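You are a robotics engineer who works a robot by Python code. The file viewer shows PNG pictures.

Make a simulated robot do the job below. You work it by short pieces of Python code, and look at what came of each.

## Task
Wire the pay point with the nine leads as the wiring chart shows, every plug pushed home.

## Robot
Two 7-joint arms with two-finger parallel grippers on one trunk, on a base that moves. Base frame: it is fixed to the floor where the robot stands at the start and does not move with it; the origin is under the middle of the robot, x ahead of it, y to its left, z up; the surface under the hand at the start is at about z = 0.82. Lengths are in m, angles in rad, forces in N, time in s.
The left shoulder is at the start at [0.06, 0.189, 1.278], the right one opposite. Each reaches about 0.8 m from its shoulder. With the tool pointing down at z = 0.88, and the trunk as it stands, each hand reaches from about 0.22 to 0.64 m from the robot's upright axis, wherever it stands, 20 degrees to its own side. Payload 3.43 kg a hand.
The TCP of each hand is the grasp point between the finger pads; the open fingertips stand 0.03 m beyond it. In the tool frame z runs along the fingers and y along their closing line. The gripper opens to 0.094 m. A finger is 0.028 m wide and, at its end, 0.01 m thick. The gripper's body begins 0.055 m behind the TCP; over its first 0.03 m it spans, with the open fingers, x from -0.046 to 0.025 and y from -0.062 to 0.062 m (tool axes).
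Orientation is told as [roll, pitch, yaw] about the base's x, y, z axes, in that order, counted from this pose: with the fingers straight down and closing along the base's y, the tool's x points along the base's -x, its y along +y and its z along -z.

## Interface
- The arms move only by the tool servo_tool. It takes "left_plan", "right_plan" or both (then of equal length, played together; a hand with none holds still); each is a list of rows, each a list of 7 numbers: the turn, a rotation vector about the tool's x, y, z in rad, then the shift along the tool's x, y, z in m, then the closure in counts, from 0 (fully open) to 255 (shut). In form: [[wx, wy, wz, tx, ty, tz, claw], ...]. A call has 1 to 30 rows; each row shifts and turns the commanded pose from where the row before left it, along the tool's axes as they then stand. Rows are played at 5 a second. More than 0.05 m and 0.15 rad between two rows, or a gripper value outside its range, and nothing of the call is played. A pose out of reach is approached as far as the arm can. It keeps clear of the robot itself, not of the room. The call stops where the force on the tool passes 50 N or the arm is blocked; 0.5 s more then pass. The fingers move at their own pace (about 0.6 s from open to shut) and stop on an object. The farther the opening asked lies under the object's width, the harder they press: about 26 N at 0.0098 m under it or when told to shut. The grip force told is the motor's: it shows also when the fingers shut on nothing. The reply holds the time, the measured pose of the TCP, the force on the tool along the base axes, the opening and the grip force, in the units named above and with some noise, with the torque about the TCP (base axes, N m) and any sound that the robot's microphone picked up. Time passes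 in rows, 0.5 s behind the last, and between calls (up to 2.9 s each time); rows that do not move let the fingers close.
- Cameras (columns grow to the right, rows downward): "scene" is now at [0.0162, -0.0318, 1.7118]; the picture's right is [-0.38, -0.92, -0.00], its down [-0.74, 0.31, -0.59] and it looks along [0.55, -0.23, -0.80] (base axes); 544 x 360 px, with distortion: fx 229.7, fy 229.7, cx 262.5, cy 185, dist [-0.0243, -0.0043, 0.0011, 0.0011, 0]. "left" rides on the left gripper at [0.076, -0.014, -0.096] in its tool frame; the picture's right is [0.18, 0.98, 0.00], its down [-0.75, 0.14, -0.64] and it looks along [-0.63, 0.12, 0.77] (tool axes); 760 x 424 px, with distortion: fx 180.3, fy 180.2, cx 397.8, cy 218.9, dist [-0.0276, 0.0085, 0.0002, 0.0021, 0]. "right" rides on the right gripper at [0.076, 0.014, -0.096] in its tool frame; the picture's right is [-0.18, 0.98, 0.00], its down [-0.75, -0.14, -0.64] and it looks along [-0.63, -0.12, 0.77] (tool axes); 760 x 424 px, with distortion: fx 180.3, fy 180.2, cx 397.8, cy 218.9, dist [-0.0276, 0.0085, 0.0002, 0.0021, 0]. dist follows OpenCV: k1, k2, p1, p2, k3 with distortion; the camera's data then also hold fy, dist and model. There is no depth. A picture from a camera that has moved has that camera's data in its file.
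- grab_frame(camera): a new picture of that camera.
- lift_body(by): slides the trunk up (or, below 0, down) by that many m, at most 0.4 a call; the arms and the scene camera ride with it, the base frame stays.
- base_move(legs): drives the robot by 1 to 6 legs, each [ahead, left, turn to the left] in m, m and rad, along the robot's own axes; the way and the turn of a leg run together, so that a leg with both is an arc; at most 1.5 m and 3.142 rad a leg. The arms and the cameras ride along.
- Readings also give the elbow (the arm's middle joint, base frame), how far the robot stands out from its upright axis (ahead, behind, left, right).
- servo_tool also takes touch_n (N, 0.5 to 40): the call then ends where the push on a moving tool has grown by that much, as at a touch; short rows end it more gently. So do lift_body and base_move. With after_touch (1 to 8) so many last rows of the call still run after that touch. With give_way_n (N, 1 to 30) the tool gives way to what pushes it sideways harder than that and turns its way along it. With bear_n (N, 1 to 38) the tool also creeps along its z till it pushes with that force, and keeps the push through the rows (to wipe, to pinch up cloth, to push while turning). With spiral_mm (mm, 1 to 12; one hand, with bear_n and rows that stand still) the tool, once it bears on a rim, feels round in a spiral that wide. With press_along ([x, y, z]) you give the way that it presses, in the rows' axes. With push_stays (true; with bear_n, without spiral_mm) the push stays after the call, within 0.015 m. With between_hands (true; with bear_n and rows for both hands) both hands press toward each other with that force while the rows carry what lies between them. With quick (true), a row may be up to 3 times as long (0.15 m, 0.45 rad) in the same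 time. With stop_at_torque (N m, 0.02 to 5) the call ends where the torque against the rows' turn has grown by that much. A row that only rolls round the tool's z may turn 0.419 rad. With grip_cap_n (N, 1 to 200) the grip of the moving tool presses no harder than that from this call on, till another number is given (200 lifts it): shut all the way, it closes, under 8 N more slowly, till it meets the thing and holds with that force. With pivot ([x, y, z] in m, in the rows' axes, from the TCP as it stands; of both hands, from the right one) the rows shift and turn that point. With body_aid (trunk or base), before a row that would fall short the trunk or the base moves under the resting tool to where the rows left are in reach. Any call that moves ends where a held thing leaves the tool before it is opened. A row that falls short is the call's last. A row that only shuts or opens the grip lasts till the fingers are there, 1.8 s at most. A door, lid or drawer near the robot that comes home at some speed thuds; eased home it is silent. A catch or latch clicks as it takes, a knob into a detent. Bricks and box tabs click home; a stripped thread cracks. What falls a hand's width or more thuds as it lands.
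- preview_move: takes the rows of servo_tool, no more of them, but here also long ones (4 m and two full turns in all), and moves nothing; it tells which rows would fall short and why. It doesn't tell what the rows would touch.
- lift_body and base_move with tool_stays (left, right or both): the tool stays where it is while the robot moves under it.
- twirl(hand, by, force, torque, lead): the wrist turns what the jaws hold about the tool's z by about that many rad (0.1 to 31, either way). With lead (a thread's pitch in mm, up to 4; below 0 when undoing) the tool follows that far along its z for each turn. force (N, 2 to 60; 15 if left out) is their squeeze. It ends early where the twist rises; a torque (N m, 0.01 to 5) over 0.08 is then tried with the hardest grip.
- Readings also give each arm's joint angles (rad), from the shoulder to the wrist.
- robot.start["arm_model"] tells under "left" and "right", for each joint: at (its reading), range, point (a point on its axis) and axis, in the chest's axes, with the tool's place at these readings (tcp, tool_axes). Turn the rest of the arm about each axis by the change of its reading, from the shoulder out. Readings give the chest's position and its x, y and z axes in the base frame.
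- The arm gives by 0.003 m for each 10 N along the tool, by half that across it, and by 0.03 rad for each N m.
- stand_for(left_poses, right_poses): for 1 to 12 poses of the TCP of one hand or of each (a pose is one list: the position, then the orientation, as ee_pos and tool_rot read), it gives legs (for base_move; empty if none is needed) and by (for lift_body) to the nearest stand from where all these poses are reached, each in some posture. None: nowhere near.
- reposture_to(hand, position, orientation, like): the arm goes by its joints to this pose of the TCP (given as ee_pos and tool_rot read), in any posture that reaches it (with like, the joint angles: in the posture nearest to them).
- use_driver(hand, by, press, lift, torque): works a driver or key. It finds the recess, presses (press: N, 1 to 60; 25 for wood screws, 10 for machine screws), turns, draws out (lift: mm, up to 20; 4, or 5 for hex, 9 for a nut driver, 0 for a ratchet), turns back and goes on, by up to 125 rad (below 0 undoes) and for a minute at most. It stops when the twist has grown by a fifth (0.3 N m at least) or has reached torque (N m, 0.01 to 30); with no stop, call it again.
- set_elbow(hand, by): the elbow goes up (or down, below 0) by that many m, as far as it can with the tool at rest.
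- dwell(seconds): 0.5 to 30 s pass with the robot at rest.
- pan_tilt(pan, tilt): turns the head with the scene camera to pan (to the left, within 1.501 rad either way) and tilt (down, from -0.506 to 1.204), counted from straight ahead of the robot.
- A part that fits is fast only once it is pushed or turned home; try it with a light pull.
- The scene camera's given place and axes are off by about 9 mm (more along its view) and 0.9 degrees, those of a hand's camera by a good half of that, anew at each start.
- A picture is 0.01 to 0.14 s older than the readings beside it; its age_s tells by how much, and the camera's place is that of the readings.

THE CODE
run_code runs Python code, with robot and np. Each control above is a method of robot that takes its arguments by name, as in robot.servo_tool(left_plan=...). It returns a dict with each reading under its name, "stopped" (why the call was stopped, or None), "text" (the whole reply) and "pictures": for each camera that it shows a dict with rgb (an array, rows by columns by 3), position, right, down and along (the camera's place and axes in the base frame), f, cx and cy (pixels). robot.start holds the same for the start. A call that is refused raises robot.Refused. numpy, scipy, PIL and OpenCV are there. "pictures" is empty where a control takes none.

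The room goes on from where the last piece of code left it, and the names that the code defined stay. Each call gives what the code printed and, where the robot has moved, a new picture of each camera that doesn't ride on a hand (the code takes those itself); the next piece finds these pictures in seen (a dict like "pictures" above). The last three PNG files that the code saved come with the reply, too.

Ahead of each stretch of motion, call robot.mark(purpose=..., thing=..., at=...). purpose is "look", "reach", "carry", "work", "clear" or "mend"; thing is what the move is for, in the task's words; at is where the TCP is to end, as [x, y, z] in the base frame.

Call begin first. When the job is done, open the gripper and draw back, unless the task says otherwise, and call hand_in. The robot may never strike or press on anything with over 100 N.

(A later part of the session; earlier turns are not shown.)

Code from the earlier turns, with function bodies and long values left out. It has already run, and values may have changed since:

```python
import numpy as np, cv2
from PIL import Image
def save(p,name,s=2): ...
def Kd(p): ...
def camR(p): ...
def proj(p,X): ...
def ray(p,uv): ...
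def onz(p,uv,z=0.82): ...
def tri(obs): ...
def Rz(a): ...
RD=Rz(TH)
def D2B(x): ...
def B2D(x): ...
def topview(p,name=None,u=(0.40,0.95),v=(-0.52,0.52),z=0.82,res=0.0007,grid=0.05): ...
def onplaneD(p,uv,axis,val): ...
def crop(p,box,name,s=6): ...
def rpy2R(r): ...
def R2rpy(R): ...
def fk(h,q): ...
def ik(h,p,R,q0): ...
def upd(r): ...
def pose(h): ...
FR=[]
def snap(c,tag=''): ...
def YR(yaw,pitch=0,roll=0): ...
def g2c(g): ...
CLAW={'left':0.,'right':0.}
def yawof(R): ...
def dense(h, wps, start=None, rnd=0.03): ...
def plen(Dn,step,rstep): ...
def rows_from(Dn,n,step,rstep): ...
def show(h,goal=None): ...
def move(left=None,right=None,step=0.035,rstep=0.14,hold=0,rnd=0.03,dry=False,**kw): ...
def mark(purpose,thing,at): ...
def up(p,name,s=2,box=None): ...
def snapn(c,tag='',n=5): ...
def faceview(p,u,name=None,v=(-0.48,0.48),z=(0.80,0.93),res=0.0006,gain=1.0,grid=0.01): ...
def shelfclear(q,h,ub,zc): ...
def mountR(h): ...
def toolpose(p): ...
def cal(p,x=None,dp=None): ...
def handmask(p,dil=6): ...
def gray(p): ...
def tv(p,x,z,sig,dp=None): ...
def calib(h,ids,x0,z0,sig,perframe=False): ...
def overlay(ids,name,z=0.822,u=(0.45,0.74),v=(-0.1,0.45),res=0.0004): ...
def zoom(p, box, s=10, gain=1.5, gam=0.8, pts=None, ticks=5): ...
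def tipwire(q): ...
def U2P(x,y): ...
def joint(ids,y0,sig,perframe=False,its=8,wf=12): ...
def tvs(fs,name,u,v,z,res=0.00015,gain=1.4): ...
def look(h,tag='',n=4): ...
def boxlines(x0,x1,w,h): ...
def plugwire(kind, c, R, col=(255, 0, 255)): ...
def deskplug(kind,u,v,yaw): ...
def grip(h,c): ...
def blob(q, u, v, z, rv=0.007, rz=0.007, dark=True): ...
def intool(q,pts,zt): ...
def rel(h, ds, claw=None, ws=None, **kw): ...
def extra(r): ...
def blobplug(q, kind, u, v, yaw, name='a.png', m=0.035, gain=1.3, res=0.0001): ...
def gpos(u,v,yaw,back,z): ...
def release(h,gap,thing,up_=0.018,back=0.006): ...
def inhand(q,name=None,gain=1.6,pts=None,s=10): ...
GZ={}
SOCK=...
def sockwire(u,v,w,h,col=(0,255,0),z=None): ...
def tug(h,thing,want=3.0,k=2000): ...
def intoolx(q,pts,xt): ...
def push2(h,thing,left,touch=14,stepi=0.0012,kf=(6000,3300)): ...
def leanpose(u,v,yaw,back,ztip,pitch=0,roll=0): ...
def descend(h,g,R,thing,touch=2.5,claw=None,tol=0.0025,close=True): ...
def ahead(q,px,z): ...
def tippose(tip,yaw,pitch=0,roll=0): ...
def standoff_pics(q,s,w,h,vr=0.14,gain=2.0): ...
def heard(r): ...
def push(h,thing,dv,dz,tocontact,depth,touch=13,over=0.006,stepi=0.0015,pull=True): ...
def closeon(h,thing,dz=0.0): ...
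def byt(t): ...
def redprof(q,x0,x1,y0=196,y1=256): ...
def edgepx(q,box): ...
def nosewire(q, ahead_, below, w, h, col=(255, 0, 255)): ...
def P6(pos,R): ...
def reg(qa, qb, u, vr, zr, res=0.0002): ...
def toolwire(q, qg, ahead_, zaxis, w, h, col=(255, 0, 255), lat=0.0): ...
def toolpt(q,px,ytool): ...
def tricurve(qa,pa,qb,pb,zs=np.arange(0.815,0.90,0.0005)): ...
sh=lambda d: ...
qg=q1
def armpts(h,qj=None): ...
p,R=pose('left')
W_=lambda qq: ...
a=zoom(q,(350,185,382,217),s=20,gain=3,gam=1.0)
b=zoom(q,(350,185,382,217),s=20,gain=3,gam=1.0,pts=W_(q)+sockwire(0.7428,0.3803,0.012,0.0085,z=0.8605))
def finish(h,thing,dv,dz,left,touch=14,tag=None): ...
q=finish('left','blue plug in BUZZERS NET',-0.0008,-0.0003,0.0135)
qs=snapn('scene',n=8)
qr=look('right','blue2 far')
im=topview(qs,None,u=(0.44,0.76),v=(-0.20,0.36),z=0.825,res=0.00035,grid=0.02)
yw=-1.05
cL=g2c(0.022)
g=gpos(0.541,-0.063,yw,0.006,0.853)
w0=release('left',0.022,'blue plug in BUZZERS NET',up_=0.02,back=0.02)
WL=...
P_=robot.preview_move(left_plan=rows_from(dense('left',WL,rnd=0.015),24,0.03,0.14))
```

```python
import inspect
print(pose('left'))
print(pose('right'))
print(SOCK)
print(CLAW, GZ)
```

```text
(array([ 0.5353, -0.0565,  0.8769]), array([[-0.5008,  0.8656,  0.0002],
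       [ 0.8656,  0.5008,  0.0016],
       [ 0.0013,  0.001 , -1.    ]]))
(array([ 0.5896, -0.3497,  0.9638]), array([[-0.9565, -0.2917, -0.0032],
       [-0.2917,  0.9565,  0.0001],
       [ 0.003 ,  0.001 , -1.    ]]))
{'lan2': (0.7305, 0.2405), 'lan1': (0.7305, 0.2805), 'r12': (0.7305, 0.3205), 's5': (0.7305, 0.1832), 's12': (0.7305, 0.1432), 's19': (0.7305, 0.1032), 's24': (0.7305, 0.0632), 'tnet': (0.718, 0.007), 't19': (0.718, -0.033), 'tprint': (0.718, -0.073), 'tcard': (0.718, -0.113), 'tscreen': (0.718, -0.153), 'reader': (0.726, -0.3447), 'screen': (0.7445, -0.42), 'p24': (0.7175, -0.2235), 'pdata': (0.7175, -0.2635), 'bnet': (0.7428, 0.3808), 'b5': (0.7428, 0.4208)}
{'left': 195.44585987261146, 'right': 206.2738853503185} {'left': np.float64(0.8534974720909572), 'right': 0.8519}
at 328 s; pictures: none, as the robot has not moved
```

```python
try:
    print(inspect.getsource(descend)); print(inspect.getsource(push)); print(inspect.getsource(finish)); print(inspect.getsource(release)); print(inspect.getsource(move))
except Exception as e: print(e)
ql=look('left','blue2 far hover2',4)
print(type(ql), ql.keys() if hasattr(ql,'keys') else '')
r=blobplug(ql,'blue',0.5425,-0.0688,-1.07,name='a.png',m=0.04)
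print(r)
from PIL import Image
Image.fromarray(np.clip(ql['rgb'],0,255).astype(np.uint8)).resize((1520,848),Image.LANCZOS).save('b.png')
```

```text
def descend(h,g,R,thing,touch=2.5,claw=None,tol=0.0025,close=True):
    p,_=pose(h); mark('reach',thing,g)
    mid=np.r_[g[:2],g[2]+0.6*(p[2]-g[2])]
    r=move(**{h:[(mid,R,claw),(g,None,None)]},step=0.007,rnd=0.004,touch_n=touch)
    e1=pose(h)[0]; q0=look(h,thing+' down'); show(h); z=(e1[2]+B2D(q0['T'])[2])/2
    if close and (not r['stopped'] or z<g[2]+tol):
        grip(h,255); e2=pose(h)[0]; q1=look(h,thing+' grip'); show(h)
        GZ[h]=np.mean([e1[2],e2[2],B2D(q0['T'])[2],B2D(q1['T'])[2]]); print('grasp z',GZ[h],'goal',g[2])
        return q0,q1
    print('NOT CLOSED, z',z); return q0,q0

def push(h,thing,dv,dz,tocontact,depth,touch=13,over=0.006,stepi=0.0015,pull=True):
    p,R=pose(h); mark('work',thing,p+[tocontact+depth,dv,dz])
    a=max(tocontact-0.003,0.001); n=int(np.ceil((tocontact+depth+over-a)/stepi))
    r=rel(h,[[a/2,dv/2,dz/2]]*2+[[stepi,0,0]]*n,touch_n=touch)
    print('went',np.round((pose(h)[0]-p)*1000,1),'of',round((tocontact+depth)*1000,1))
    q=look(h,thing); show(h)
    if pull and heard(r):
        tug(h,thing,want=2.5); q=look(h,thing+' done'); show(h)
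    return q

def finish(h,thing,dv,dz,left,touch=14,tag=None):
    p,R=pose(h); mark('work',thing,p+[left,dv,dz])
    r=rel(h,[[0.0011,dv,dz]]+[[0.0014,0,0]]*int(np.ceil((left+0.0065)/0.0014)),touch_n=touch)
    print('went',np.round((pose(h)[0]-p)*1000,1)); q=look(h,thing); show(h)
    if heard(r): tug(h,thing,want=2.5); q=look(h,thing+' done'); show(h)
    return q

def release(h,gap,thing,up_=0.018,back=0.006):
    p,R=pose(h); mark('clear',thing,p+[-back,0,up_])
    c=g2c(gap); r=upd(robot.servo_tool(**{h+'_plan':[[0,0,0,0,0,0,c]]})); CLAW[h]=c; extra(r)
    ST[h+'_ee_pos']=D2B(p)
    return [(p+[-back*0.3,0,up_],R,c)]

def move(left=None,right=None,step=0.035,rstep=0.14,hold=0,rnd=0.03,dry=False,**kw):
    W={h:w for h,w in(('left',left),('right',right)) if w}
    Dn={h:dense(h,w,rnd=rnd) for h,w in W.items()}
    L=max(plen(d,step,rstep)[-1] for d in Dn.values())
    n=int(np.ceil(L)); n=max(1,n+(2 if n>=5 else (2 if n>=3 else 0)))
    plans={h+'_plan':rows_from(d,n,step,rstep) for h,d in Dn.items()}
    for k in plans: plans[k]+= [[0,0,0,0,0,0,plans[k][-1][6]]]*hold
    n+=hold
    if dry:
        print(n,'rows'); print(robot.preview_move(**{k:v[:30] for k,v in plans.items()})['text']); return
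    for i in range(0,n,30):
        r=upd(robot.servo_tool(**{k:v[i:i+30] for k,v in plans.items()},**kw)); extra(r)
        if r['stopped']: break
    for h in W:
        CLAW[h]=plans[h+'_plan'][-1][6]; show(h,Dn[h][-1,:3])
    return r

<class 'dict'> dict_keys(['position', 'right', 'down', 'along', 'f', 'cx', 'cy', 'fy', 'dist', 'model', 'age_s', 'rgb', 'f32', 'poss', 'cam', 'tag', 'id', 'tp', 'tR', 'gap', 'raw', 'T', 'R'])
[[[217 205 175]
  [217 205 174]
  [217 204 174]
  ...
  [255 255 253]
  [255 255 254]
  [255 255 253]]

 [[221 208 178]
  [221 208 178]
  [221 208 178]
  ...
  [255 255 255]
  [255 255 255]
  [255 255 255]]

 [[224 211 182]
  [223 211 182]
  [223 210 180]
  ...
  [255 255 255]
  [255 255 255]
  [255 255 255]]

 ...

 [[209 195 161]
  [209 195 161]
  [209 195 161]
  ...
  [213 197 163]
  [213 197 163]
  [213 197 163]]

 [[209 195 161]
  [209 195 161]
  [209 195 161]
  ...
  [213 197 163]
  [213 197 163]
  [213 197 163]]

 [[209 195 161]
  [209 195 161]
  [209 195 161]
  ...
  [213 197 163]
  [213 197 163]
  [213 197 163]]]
at 328 s; pictures: a.png, b.png
```

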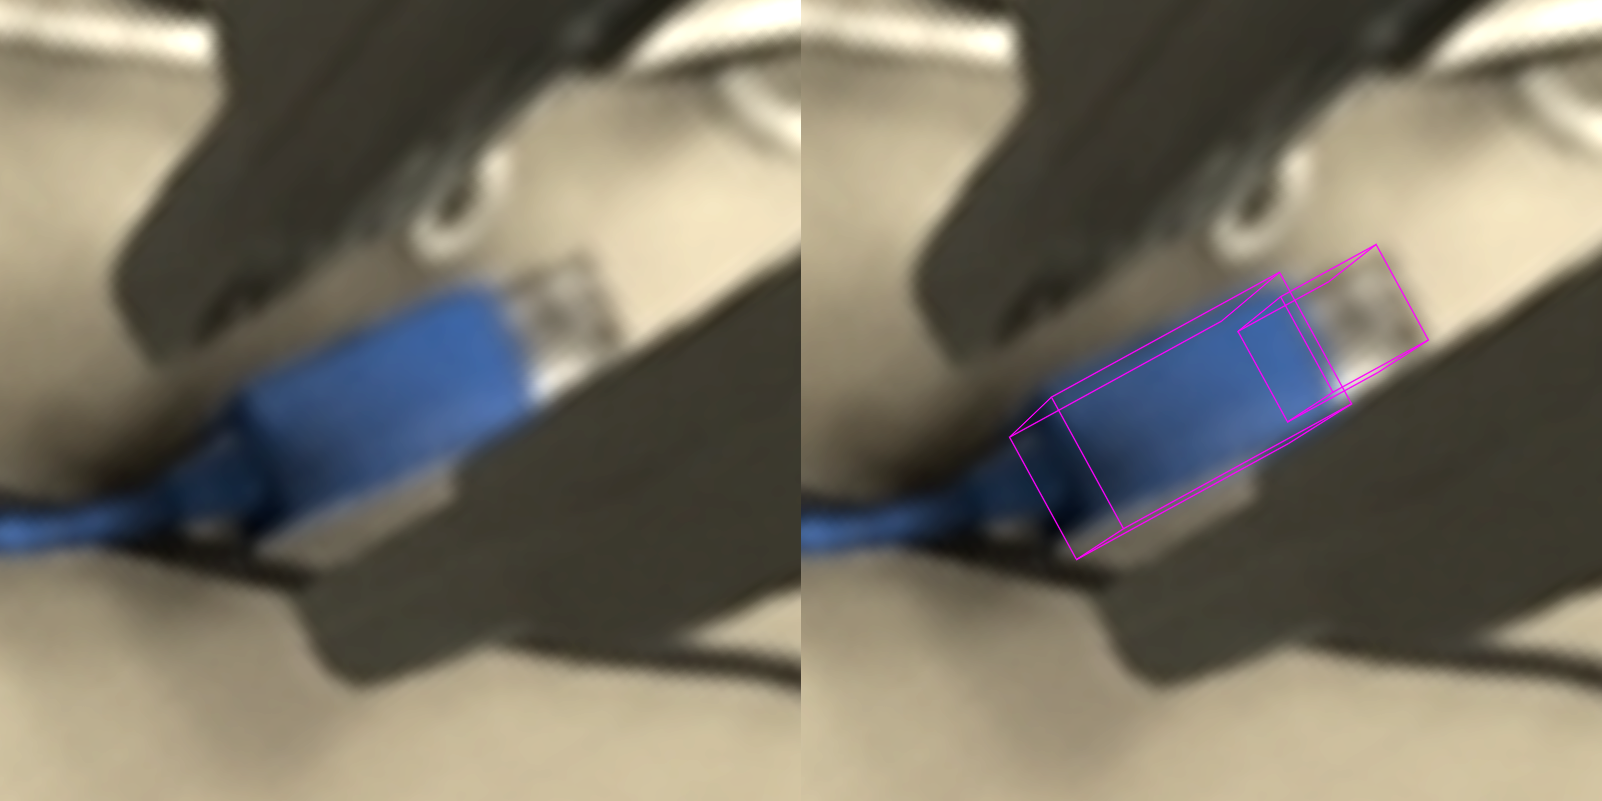

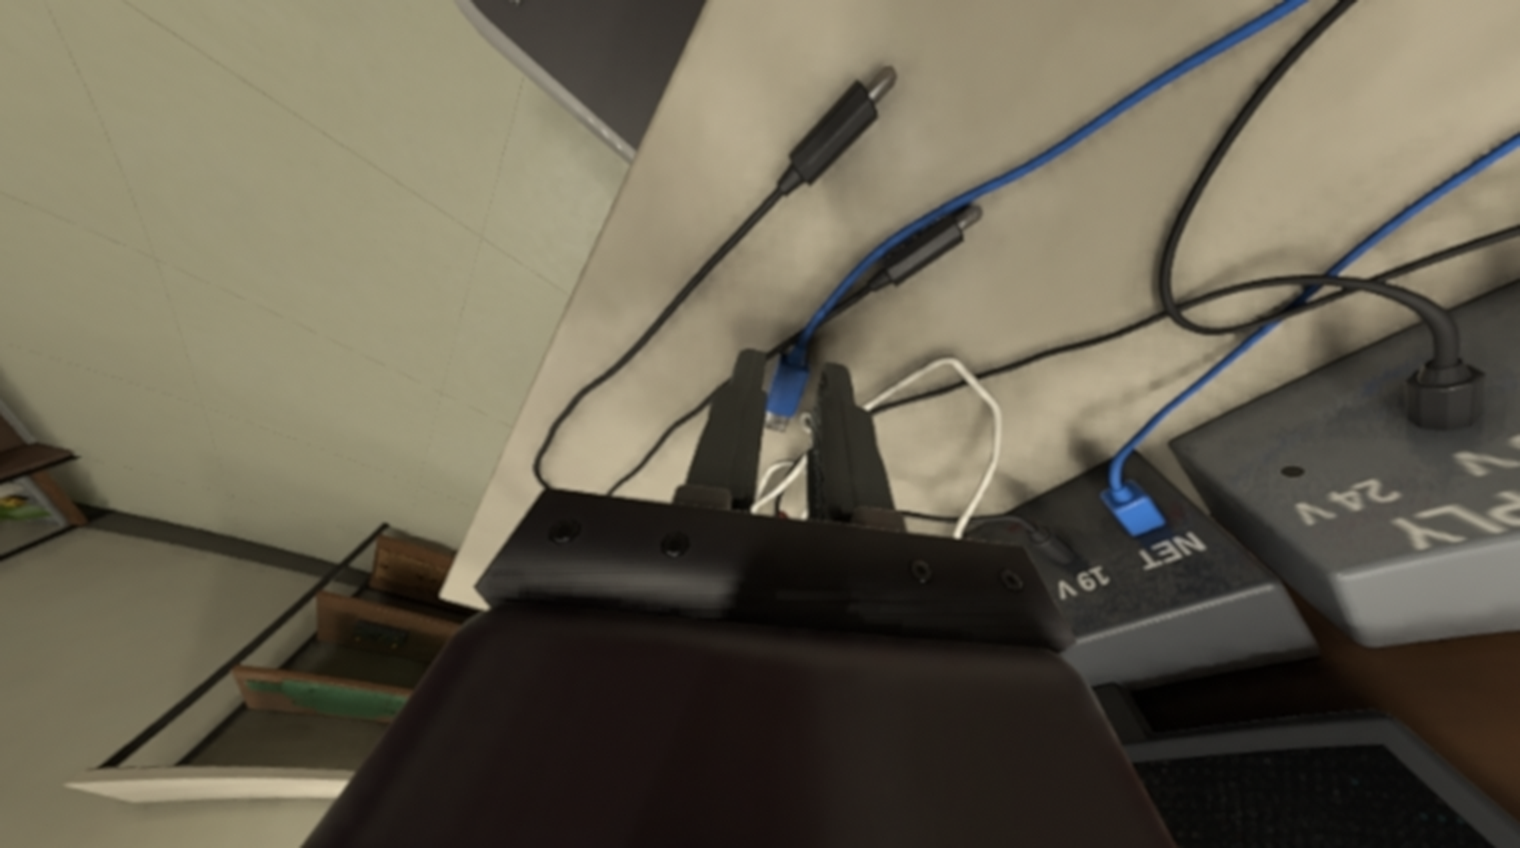

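```python
yaw=-1.085
g=gpos(0.5425,-0.0686,yaw,0.006,0.8535); print(g)
q0,q1=descend('left',g,YR(yaw,0,0),'blue lead, second plug',touch=2.5)
inhand(q1,'a.png')
Image.fromarray(np.clip(q1['rgb'],0,255).astype(np.uint8)).resize((1520,848),Image.LANCZOS).save('b.png')
```

```text
[ 0.5397 -0.0633  0.8535]
left: p=[ 0.54   -0.0632  0.8532] rpy=[-0.001  0.007 -1.087] F=[-0.1 -0.5  0.3] M=[ 0.02 -0.    0.02] gap=0.0219 gf=0.1 err_mm=[ 0.3  0.1 -0.3]
left: p=[ 0.5396 -0.0623  0.8537] rpy=[ 0.002   0.0069 -1.0861] F=[-0.1 -0.5  0.3] M=[ 0.02 -0.    0.02] gap=0.0219 gf=0.1
left: p=[ 0.5394 -0.0644  0.8537] rpy=[ 0.002  0.006 -1.086] F=[ 0.8 -0.3  1.7] M=[-0.06 -0.02 -0.04] gap=0.0142 gf=26.4
left: p=[ 0.5391 -0.0621  0.8544] rpy=[ 0.0021  0.0048 -1.0863] F=[ 0.8 -0.3  1.7] M=[-0.06 -0.02 -0.04] gap=0.0142 gf=26.4
grasp z 0.8537429279653778 goal 0.8535
at 331 s; pictures: scene, a.png, b.png
```

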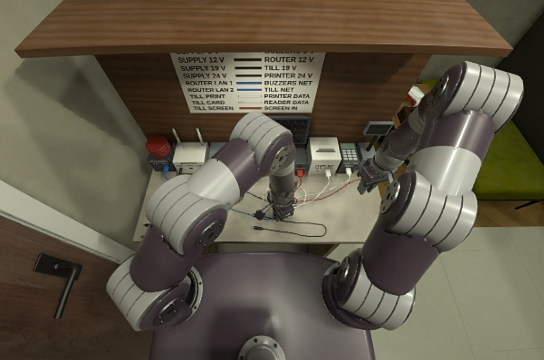

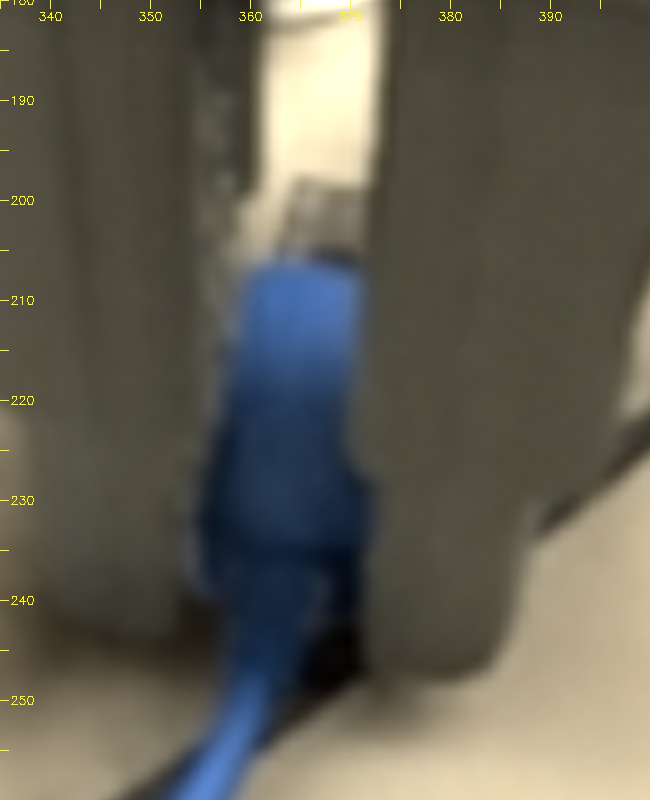

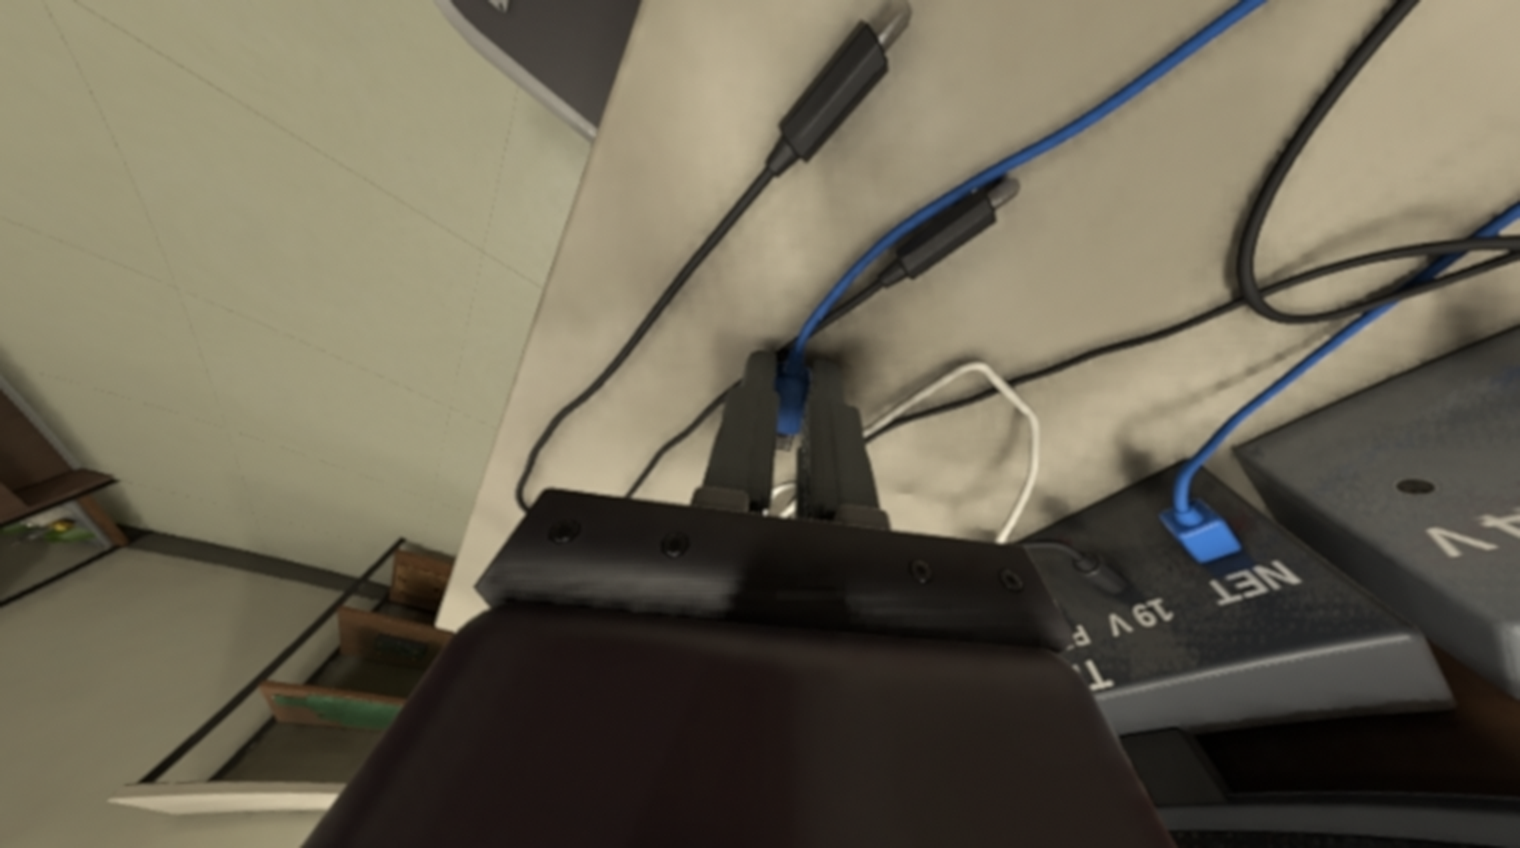

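```python
qg=q1
print(ahead(q1,[(366,206),(366,197.5)],0.831))
p,R=pose('left')
mark('carry','blue lead, second plug to ROUTER LAN 1',[0.69,0.2805,0.889])
r=move(left=[(p+[-0.004,0.002,0.02],R,None),(p+[-0.004,0.015,0.06],YR(-0.9,0,0),None)],step=0.02,rnd=0.01,touch_n=8)
q=look('left','blue2 lifted',3)
Image.fromarray(np.clip(q['rgb'],0,255).astype(np.uint8)).resize((1520,848),Image.LANCZOS).save('b.png')
s=snapn('scene',n=4)
topview(s,'a.png')
```

```text
[[ 0.0207  0.0027 -0.0234]
 [ 0.0306  0.0044 -0.0234]]
left: p=[ 0.5363 -0.0487  0.9139] rpy=[-0.005  0.005 -0.908] F=[-0.2 -0.1  0.3] M=[-0.    0.01  0.02] gap=0.0141 gf=26.4 err_mm=[ 1.2 -1.6 -0.5]
at 334 s; pictures: scene, b.png, a.png
```

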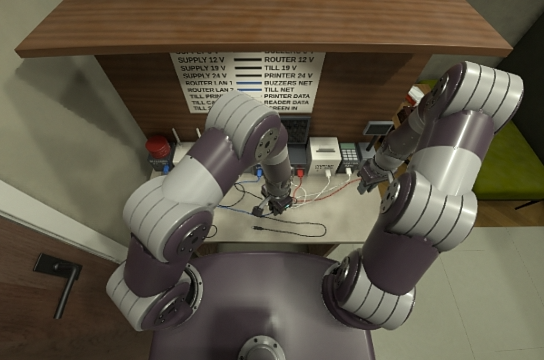

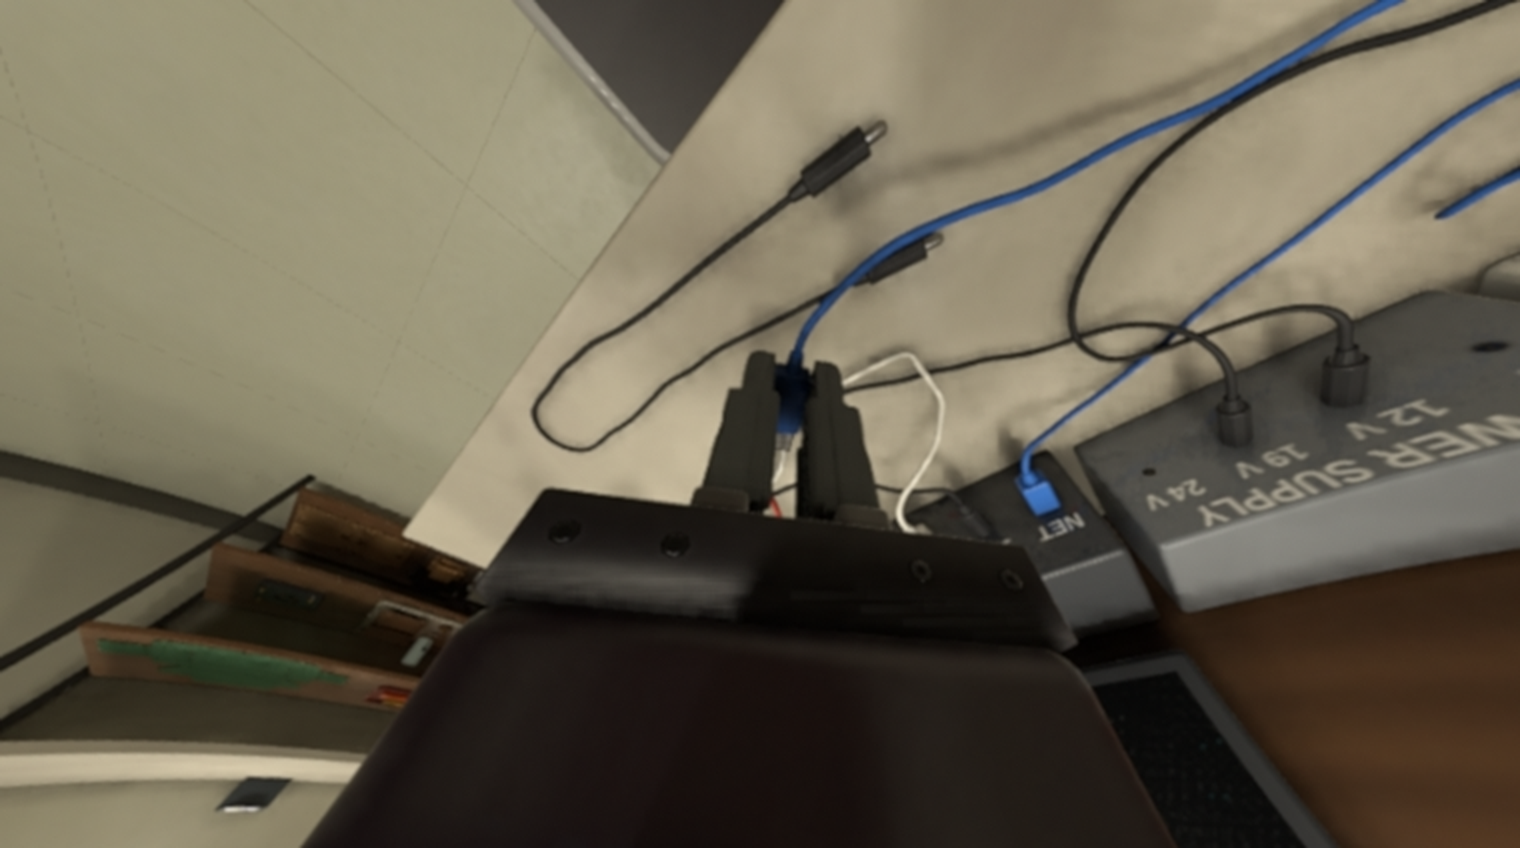

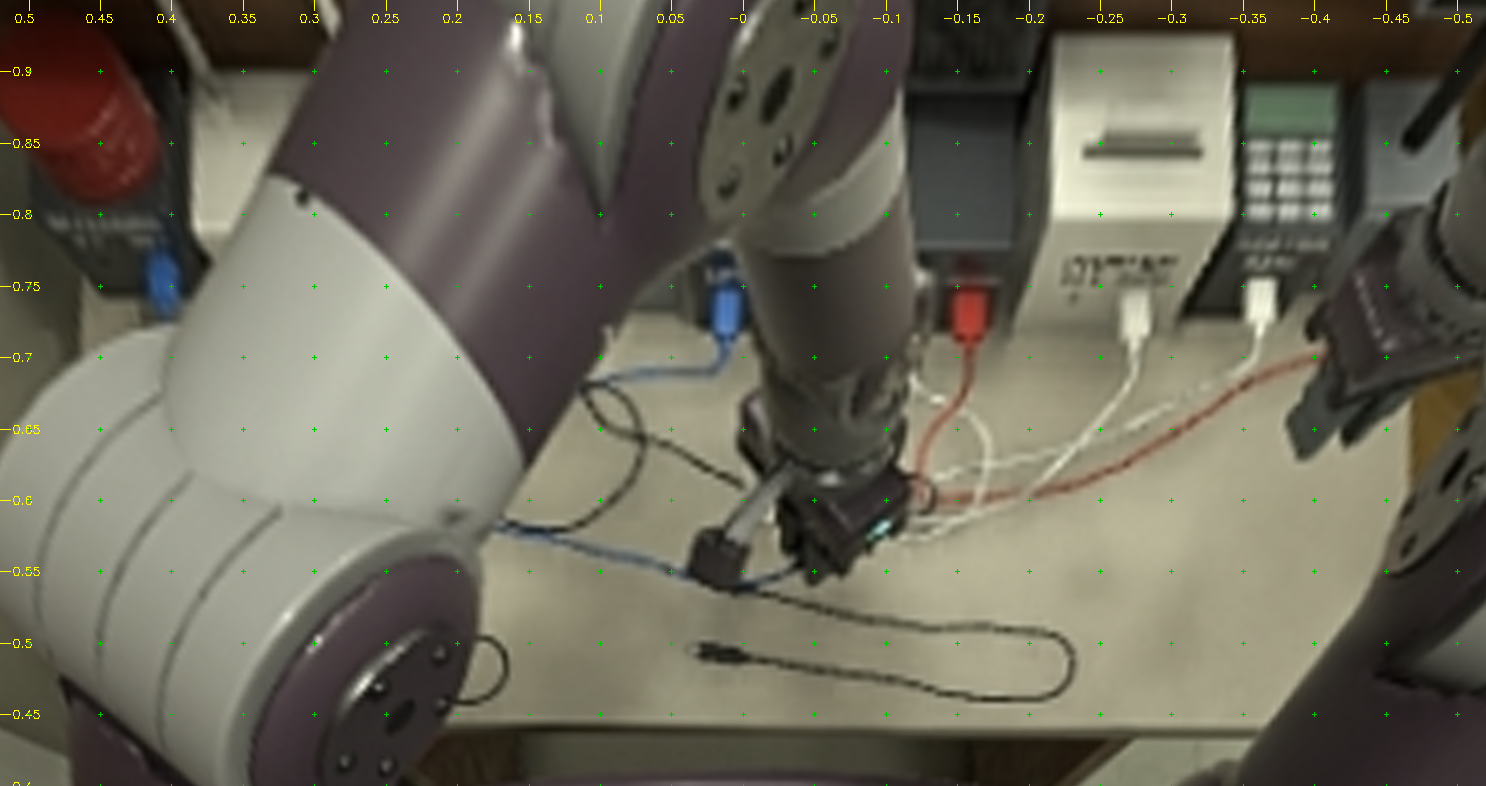

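```python
p,R=pose('left')
wp=[([0.585,0.06,0.948],YR(0.1,0,0),None),([0.625,0.19,0.955],YR(0.6,0,0),None),([0.648,0.2808,0.94],YR(0.1,0,0),None)]
move(left=wp,step=0.028,rnd=0.04,dry=True)
r=move(left=wp,step=0.028,rnd=0.04,touch_n=None) if False else move(left=wp,step=0.028,rnd=0.04)
q=look('left','blue2 pre lan1',4)
Image.fromarray(np.clip(q['rgb'],0,255).astype(np.uint8)).rotate(180).resize((1520,848),Image.LANCZOS).save('b.png')
s=snapn('scene',n=4)
topview(s,'a.png')
```

```text
18 rows
every row is in reach
left: p=[0.6473 0.2797 0.9386] rpy=[-0.001 -0.008  0.105] F=[-0.1 -0.   0.2] M=[ 0.02  0.03 -0.01] gap=0.0141 gf=25.9 err_mm=[-0.7 -1.1 -1.4]
at 339 s; pictures: scene, b.png, a.png
```

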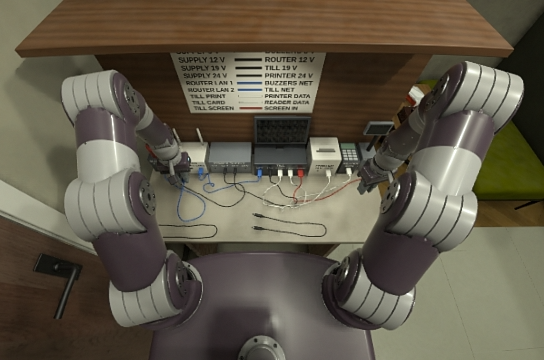

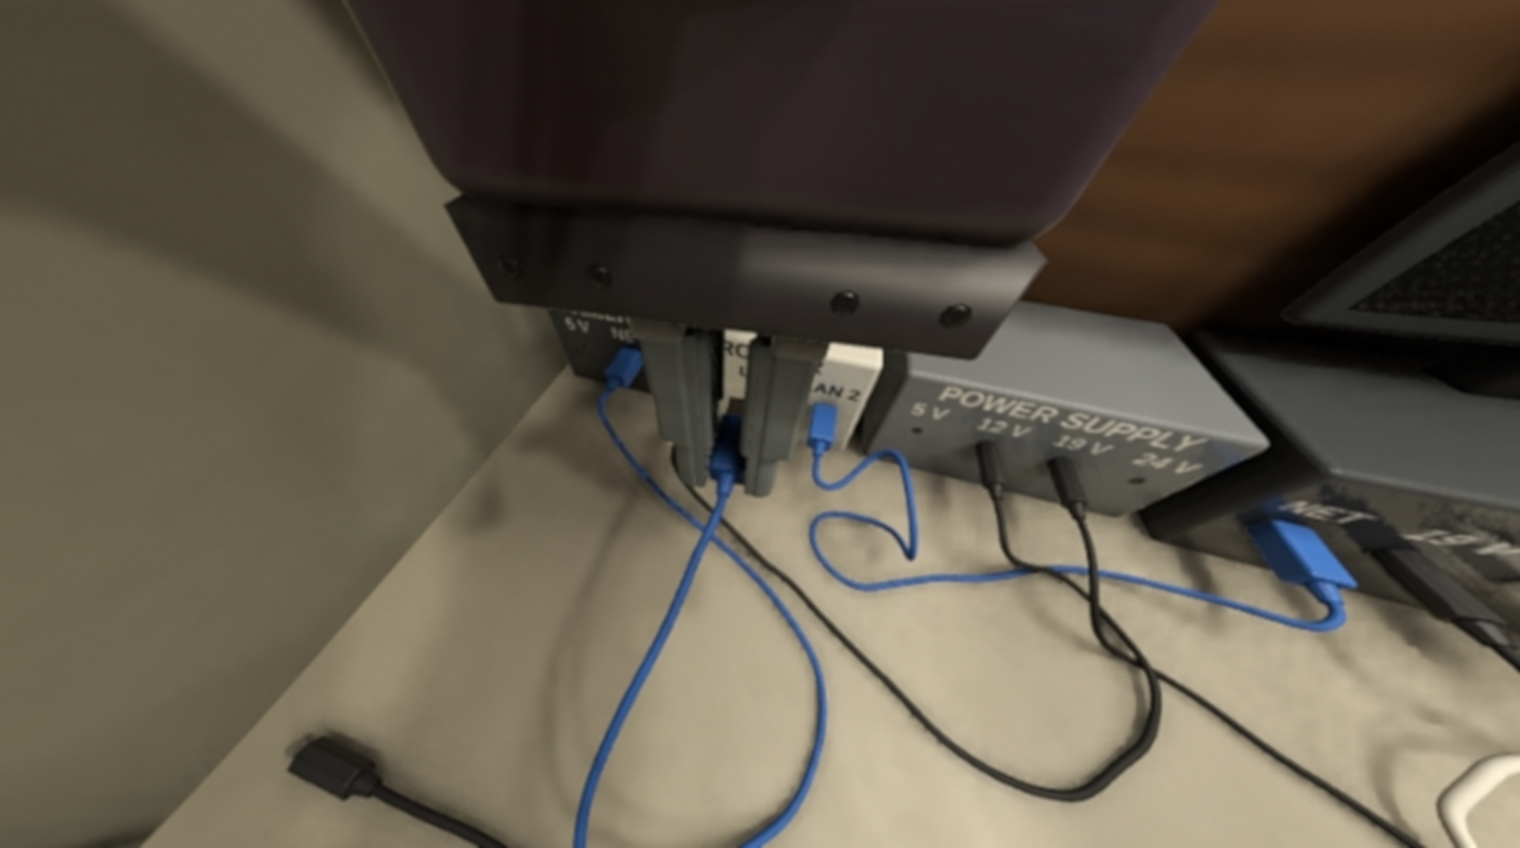

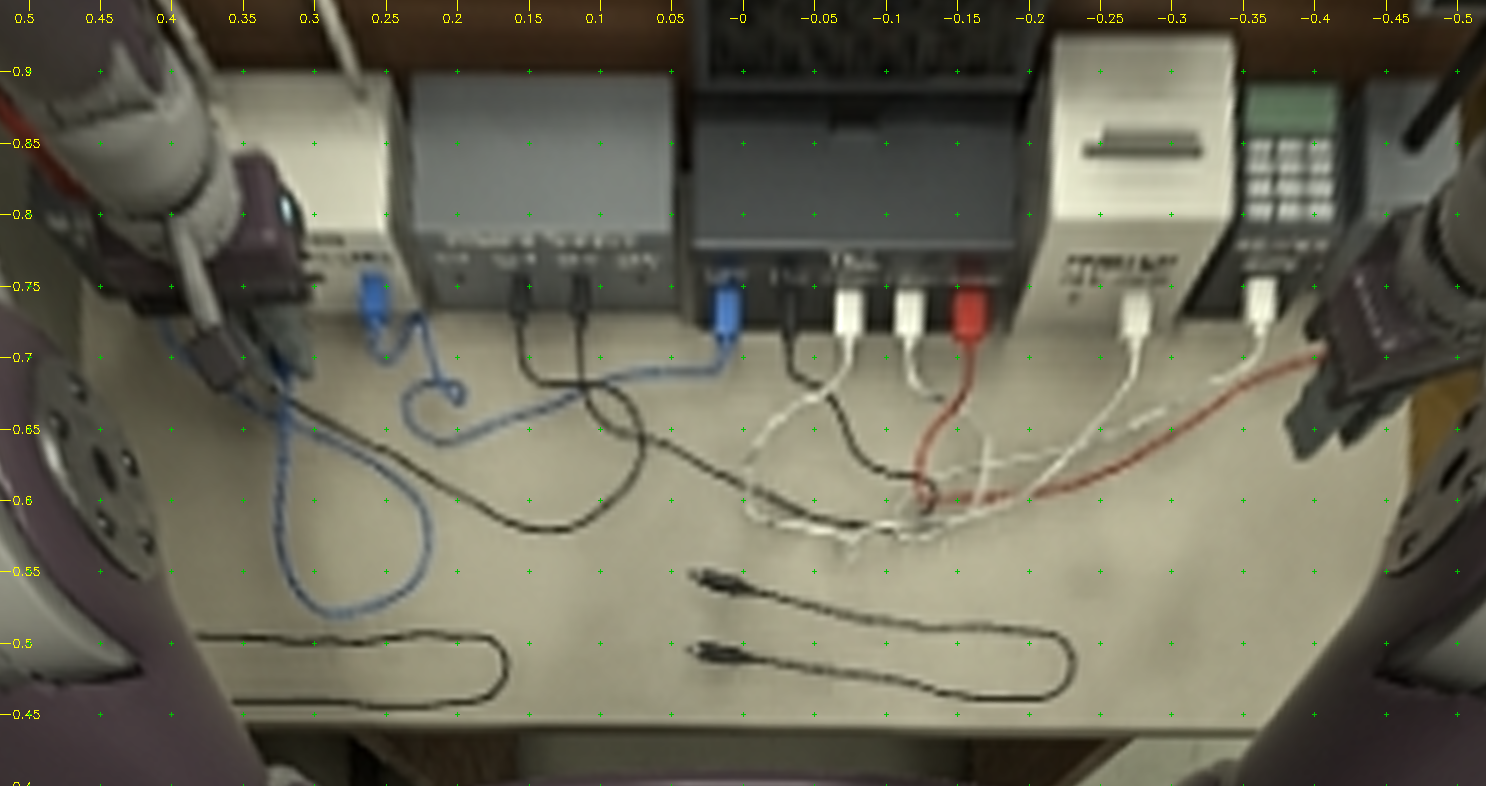

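```python
u0,v0=SOCK['lan1']; Tz=GZ['left']+0.0355
us=u0-0.0207-0.011-0.009
r=move(left=[([us-0.016,v0+0.0003,Tz+0.006],YR(0,0,0),None),([us,v0+0.0003,Tz],YR(0,0,0),None)],step=0.018,rnd=0.012,touch_n=6)
qa=look('left','lan1 standoff',6); show('left')
standoff_pics(qa,'lan1',0.012,0.008)
```

```text
left: p=[0.6913 0.2812 0.889 ] rpy=[-0.002  0.006 -0.003] F=[ 0.7 -1.2 -0.9] M=[ 0.    0.   -0.01] gap=0.0141 gf=26.3 err_mm=[ 1.5  0.4 -0.2]
left: p=[0.6892 0.2811 0.8897] rpy=[-0.0027  0.0055 -0.0032] F=[ 0.7 -1.2 -0.9] M=[ 0.    0.   -0.01] gap=0.0141 gf=26.3
at 342 s; pictures: scene, a.png, b.png, c.png
```

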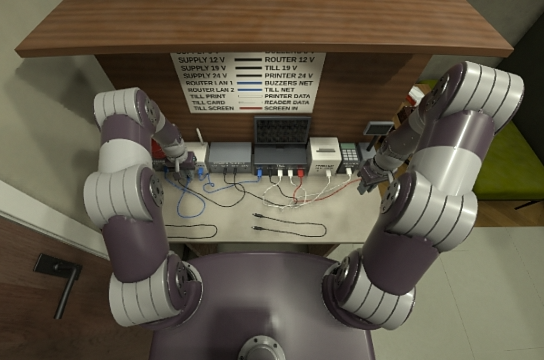

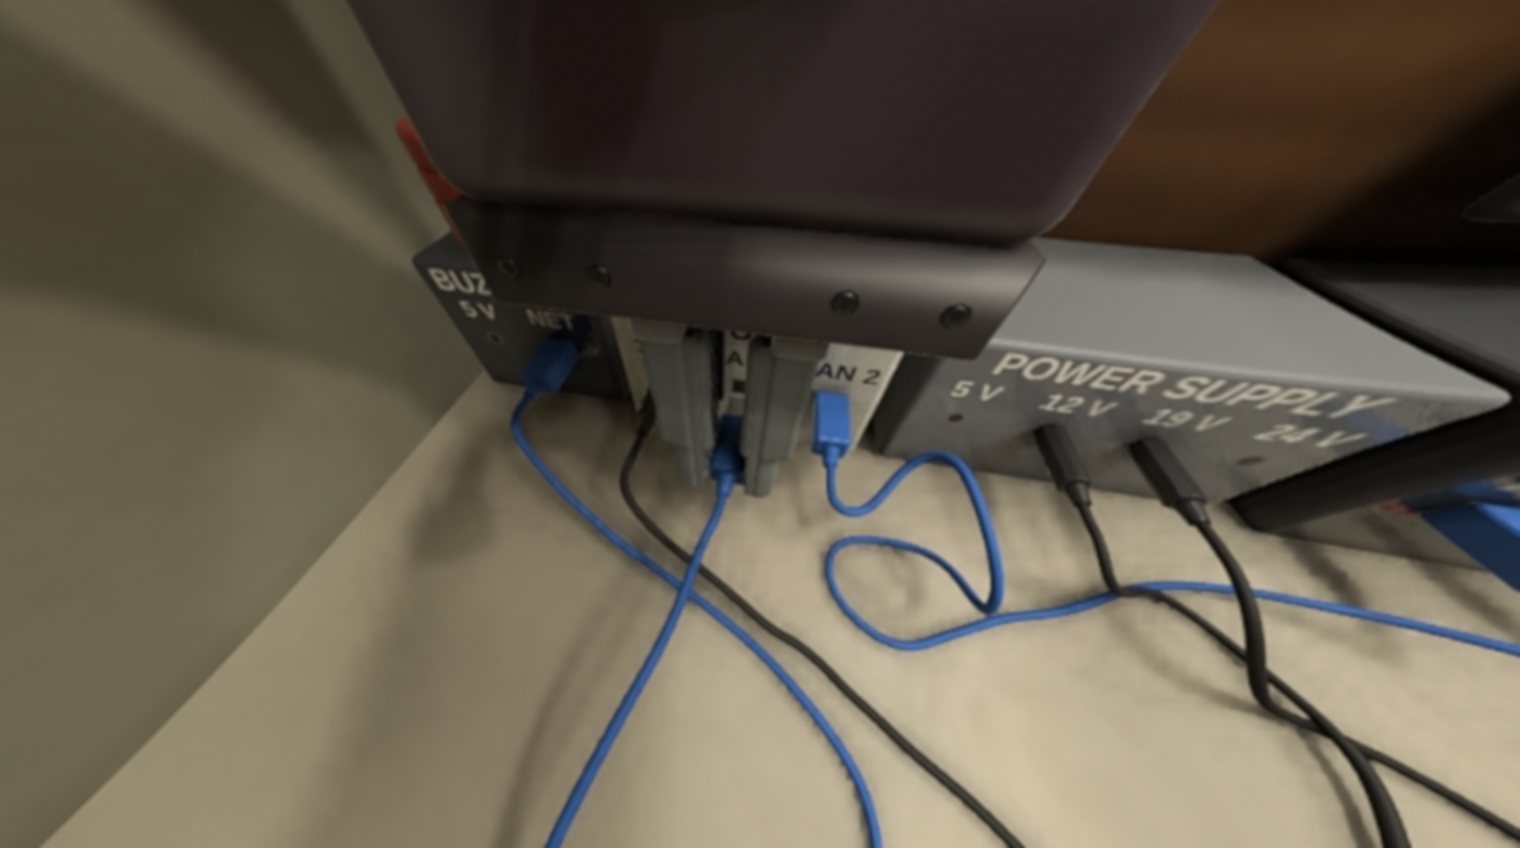

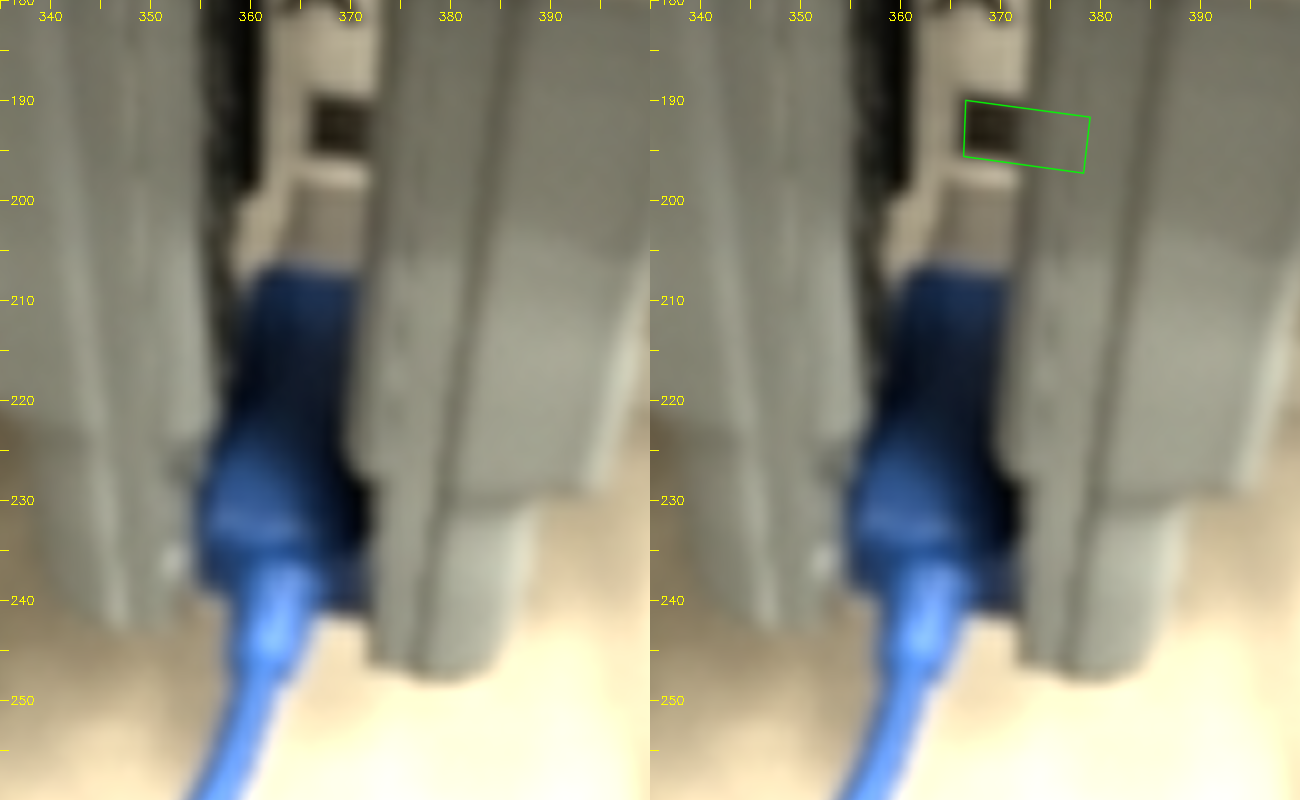

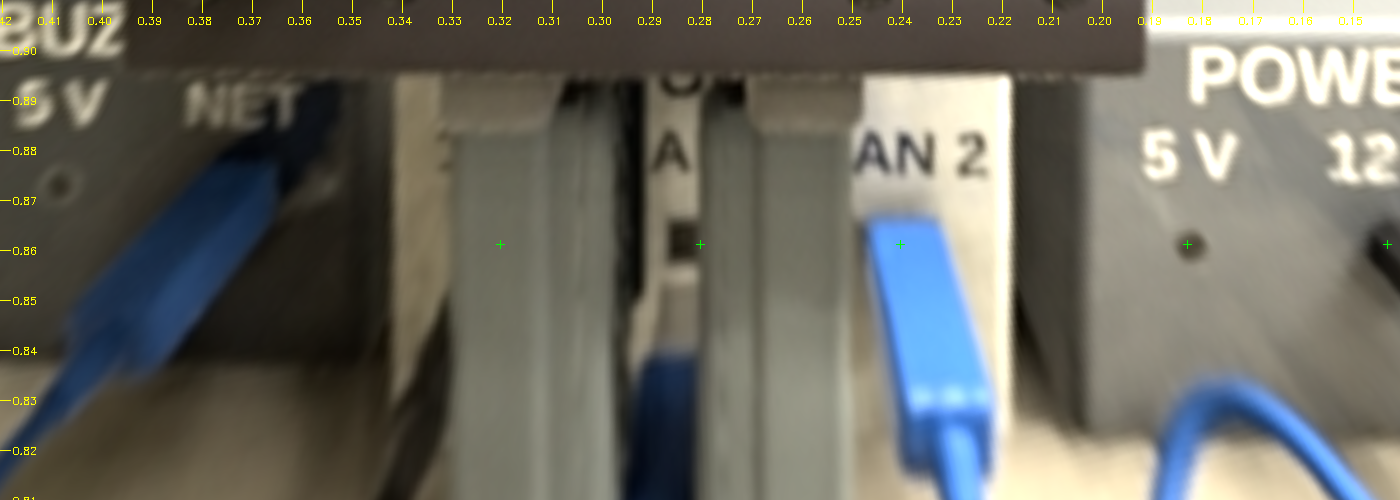

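```python
mark('work','blue plug into ROUTER LAN 1',[0.7098,0.2808,0.889])
r=rel('left',[[0.00325,0,0.0001]]*2,touch_n=5)
qb=look('left','lan1 close',6); show('left')
print(B2D(qa['T']),B2D(qb['T']))
ims=[zoom(x,(350,180,385,215),s=20,gain=1.6) for x in (qa,qb)]
print(type(ims[0]))
Image.fromarray(np.hstack([np.array(i) for i in ims])).save('a.png')
```

```text
left: p=[0.6977 0.2822 0.8887] rpy=[-0.003  0.006 -0.003] F=[-0.5 -0.7 -0.2] M=[0.01 0.01 0.02] gap=0.0141 gf=25.9
left: p=[0.6946 0.2811 0.8885] rpy=[-0.0023  0.0057 -0.0029] F=[-0.5 -0.7 -0.2] M=[0.01 0.01 0.02] gap=0.0141 gf=25.9
[0.6892 0.2811 0.8897] [0.6946 0.2811 0.8885]
<class 'numpy.ndarray'>
at 343 s; pictures: scene, a.png
```

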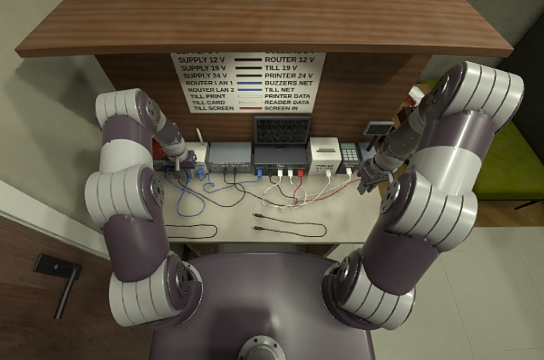

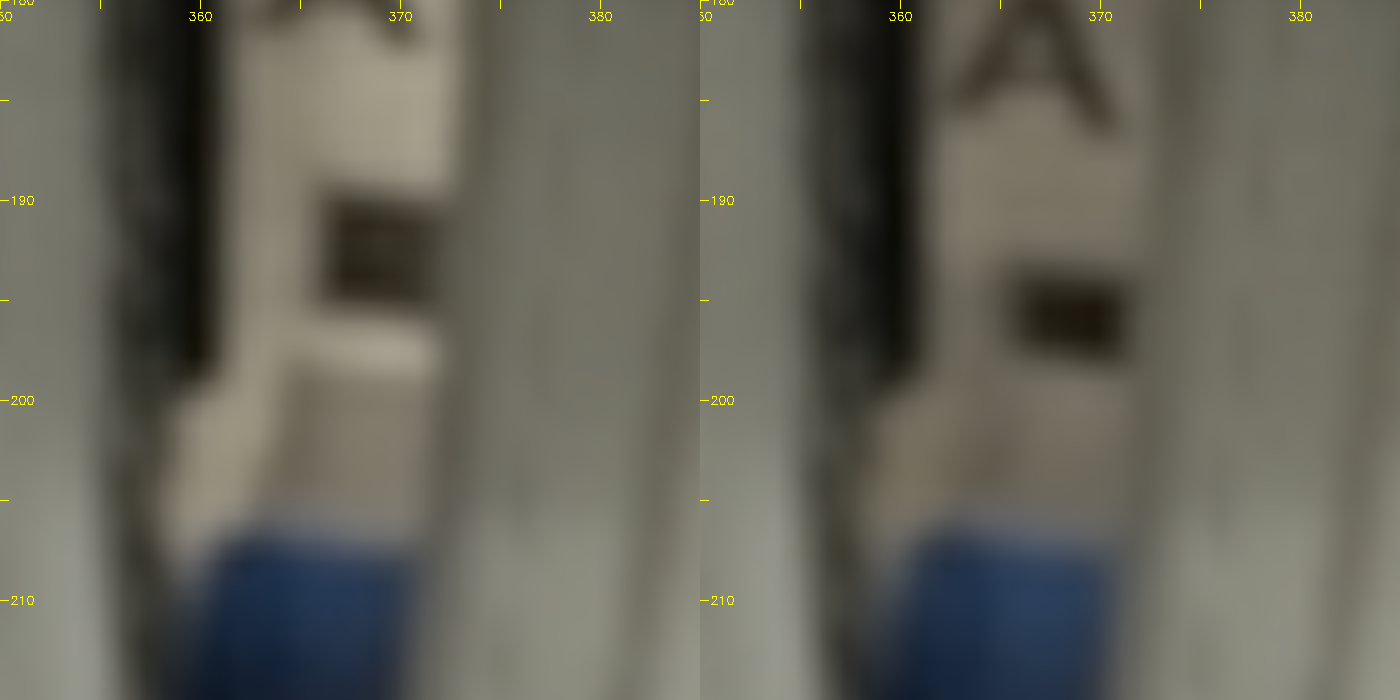

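```python
def cf(i): 
    f=FR[i]
    return f if 'T' in f else cal(f)
ims=[]
for i,s in ((19,'lan2'),(21,'lan2'),(26,'tnet'),(206,'lan1'),(207,'lan1')):
    f=cf(i); print(i,f['tag'],B2D(f['T']),np.round(R2rpy(RD.T@f['R']),4))
    u,v=SOCK[s]
    pts=sockwire(u,v,0.012,0.008)
    if i>200: pts=pts+toolwire(f,qg,0.032,0.8255,0.0115,0.008,lat=0.0005)
    ims.append(zoom(f,(355,180,382,215),s=12,gain=1.8,pts=pts))
Image.fromarray(np.hstack(ims)).save('a.png')
for f in (qa,qb):
    print(blob(f,0.7305,0.1832,0.861,0.006,0.006))
print(reg(qa,qb,0.7305,(0.16,0.20),(0.855,0.888)), reg(qa,qb,0.7305,(0.22,0.245),(0.872,0.888)))
for i in (17,18,24,25): print(i,B2D(cf(i)['T']))
```

```text
19 lan2_standoff [0.6866 0.2421 0.8869] [-0.0014  0.0011  0.0044]
21 lan2_touch [0.6987 0.2401 0.8902] [-0.0012 -0.0033  0.0032]
26 tnet_standoff [0.6782 0.0055 0.891 ] [-0.0048  0.0043 -0.0028]
206 lan1 standoff [0.6892 0.2811 0.8897] [-0.0027  0.0055 -0.0032]
207 lan1 close [0.6946 0.2811 0.8885] [-0.0023  0.0057 -0.0029]
(array([281.662 , 214.4736]), np.float64(0.18237568992928832), np.float64(0.8607743399959975))
(array([279.047, 209.745]), np.float64(0.1813586958164186), np.float64(0.8596360070624685))
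(np.float64(-1.0), np.float64(-1.0), 0.98) (np.float64(-0.8), np.float64(-1.0), 0.99)
17 [0.6851 0.1302 0.8553]
18 [0.685  0.1297 0.8556]
24 [0.6429 0.1329 0.8568]
25 [0.6438 0.1334 0.8544]
at 343 s; pictures: a.png
```

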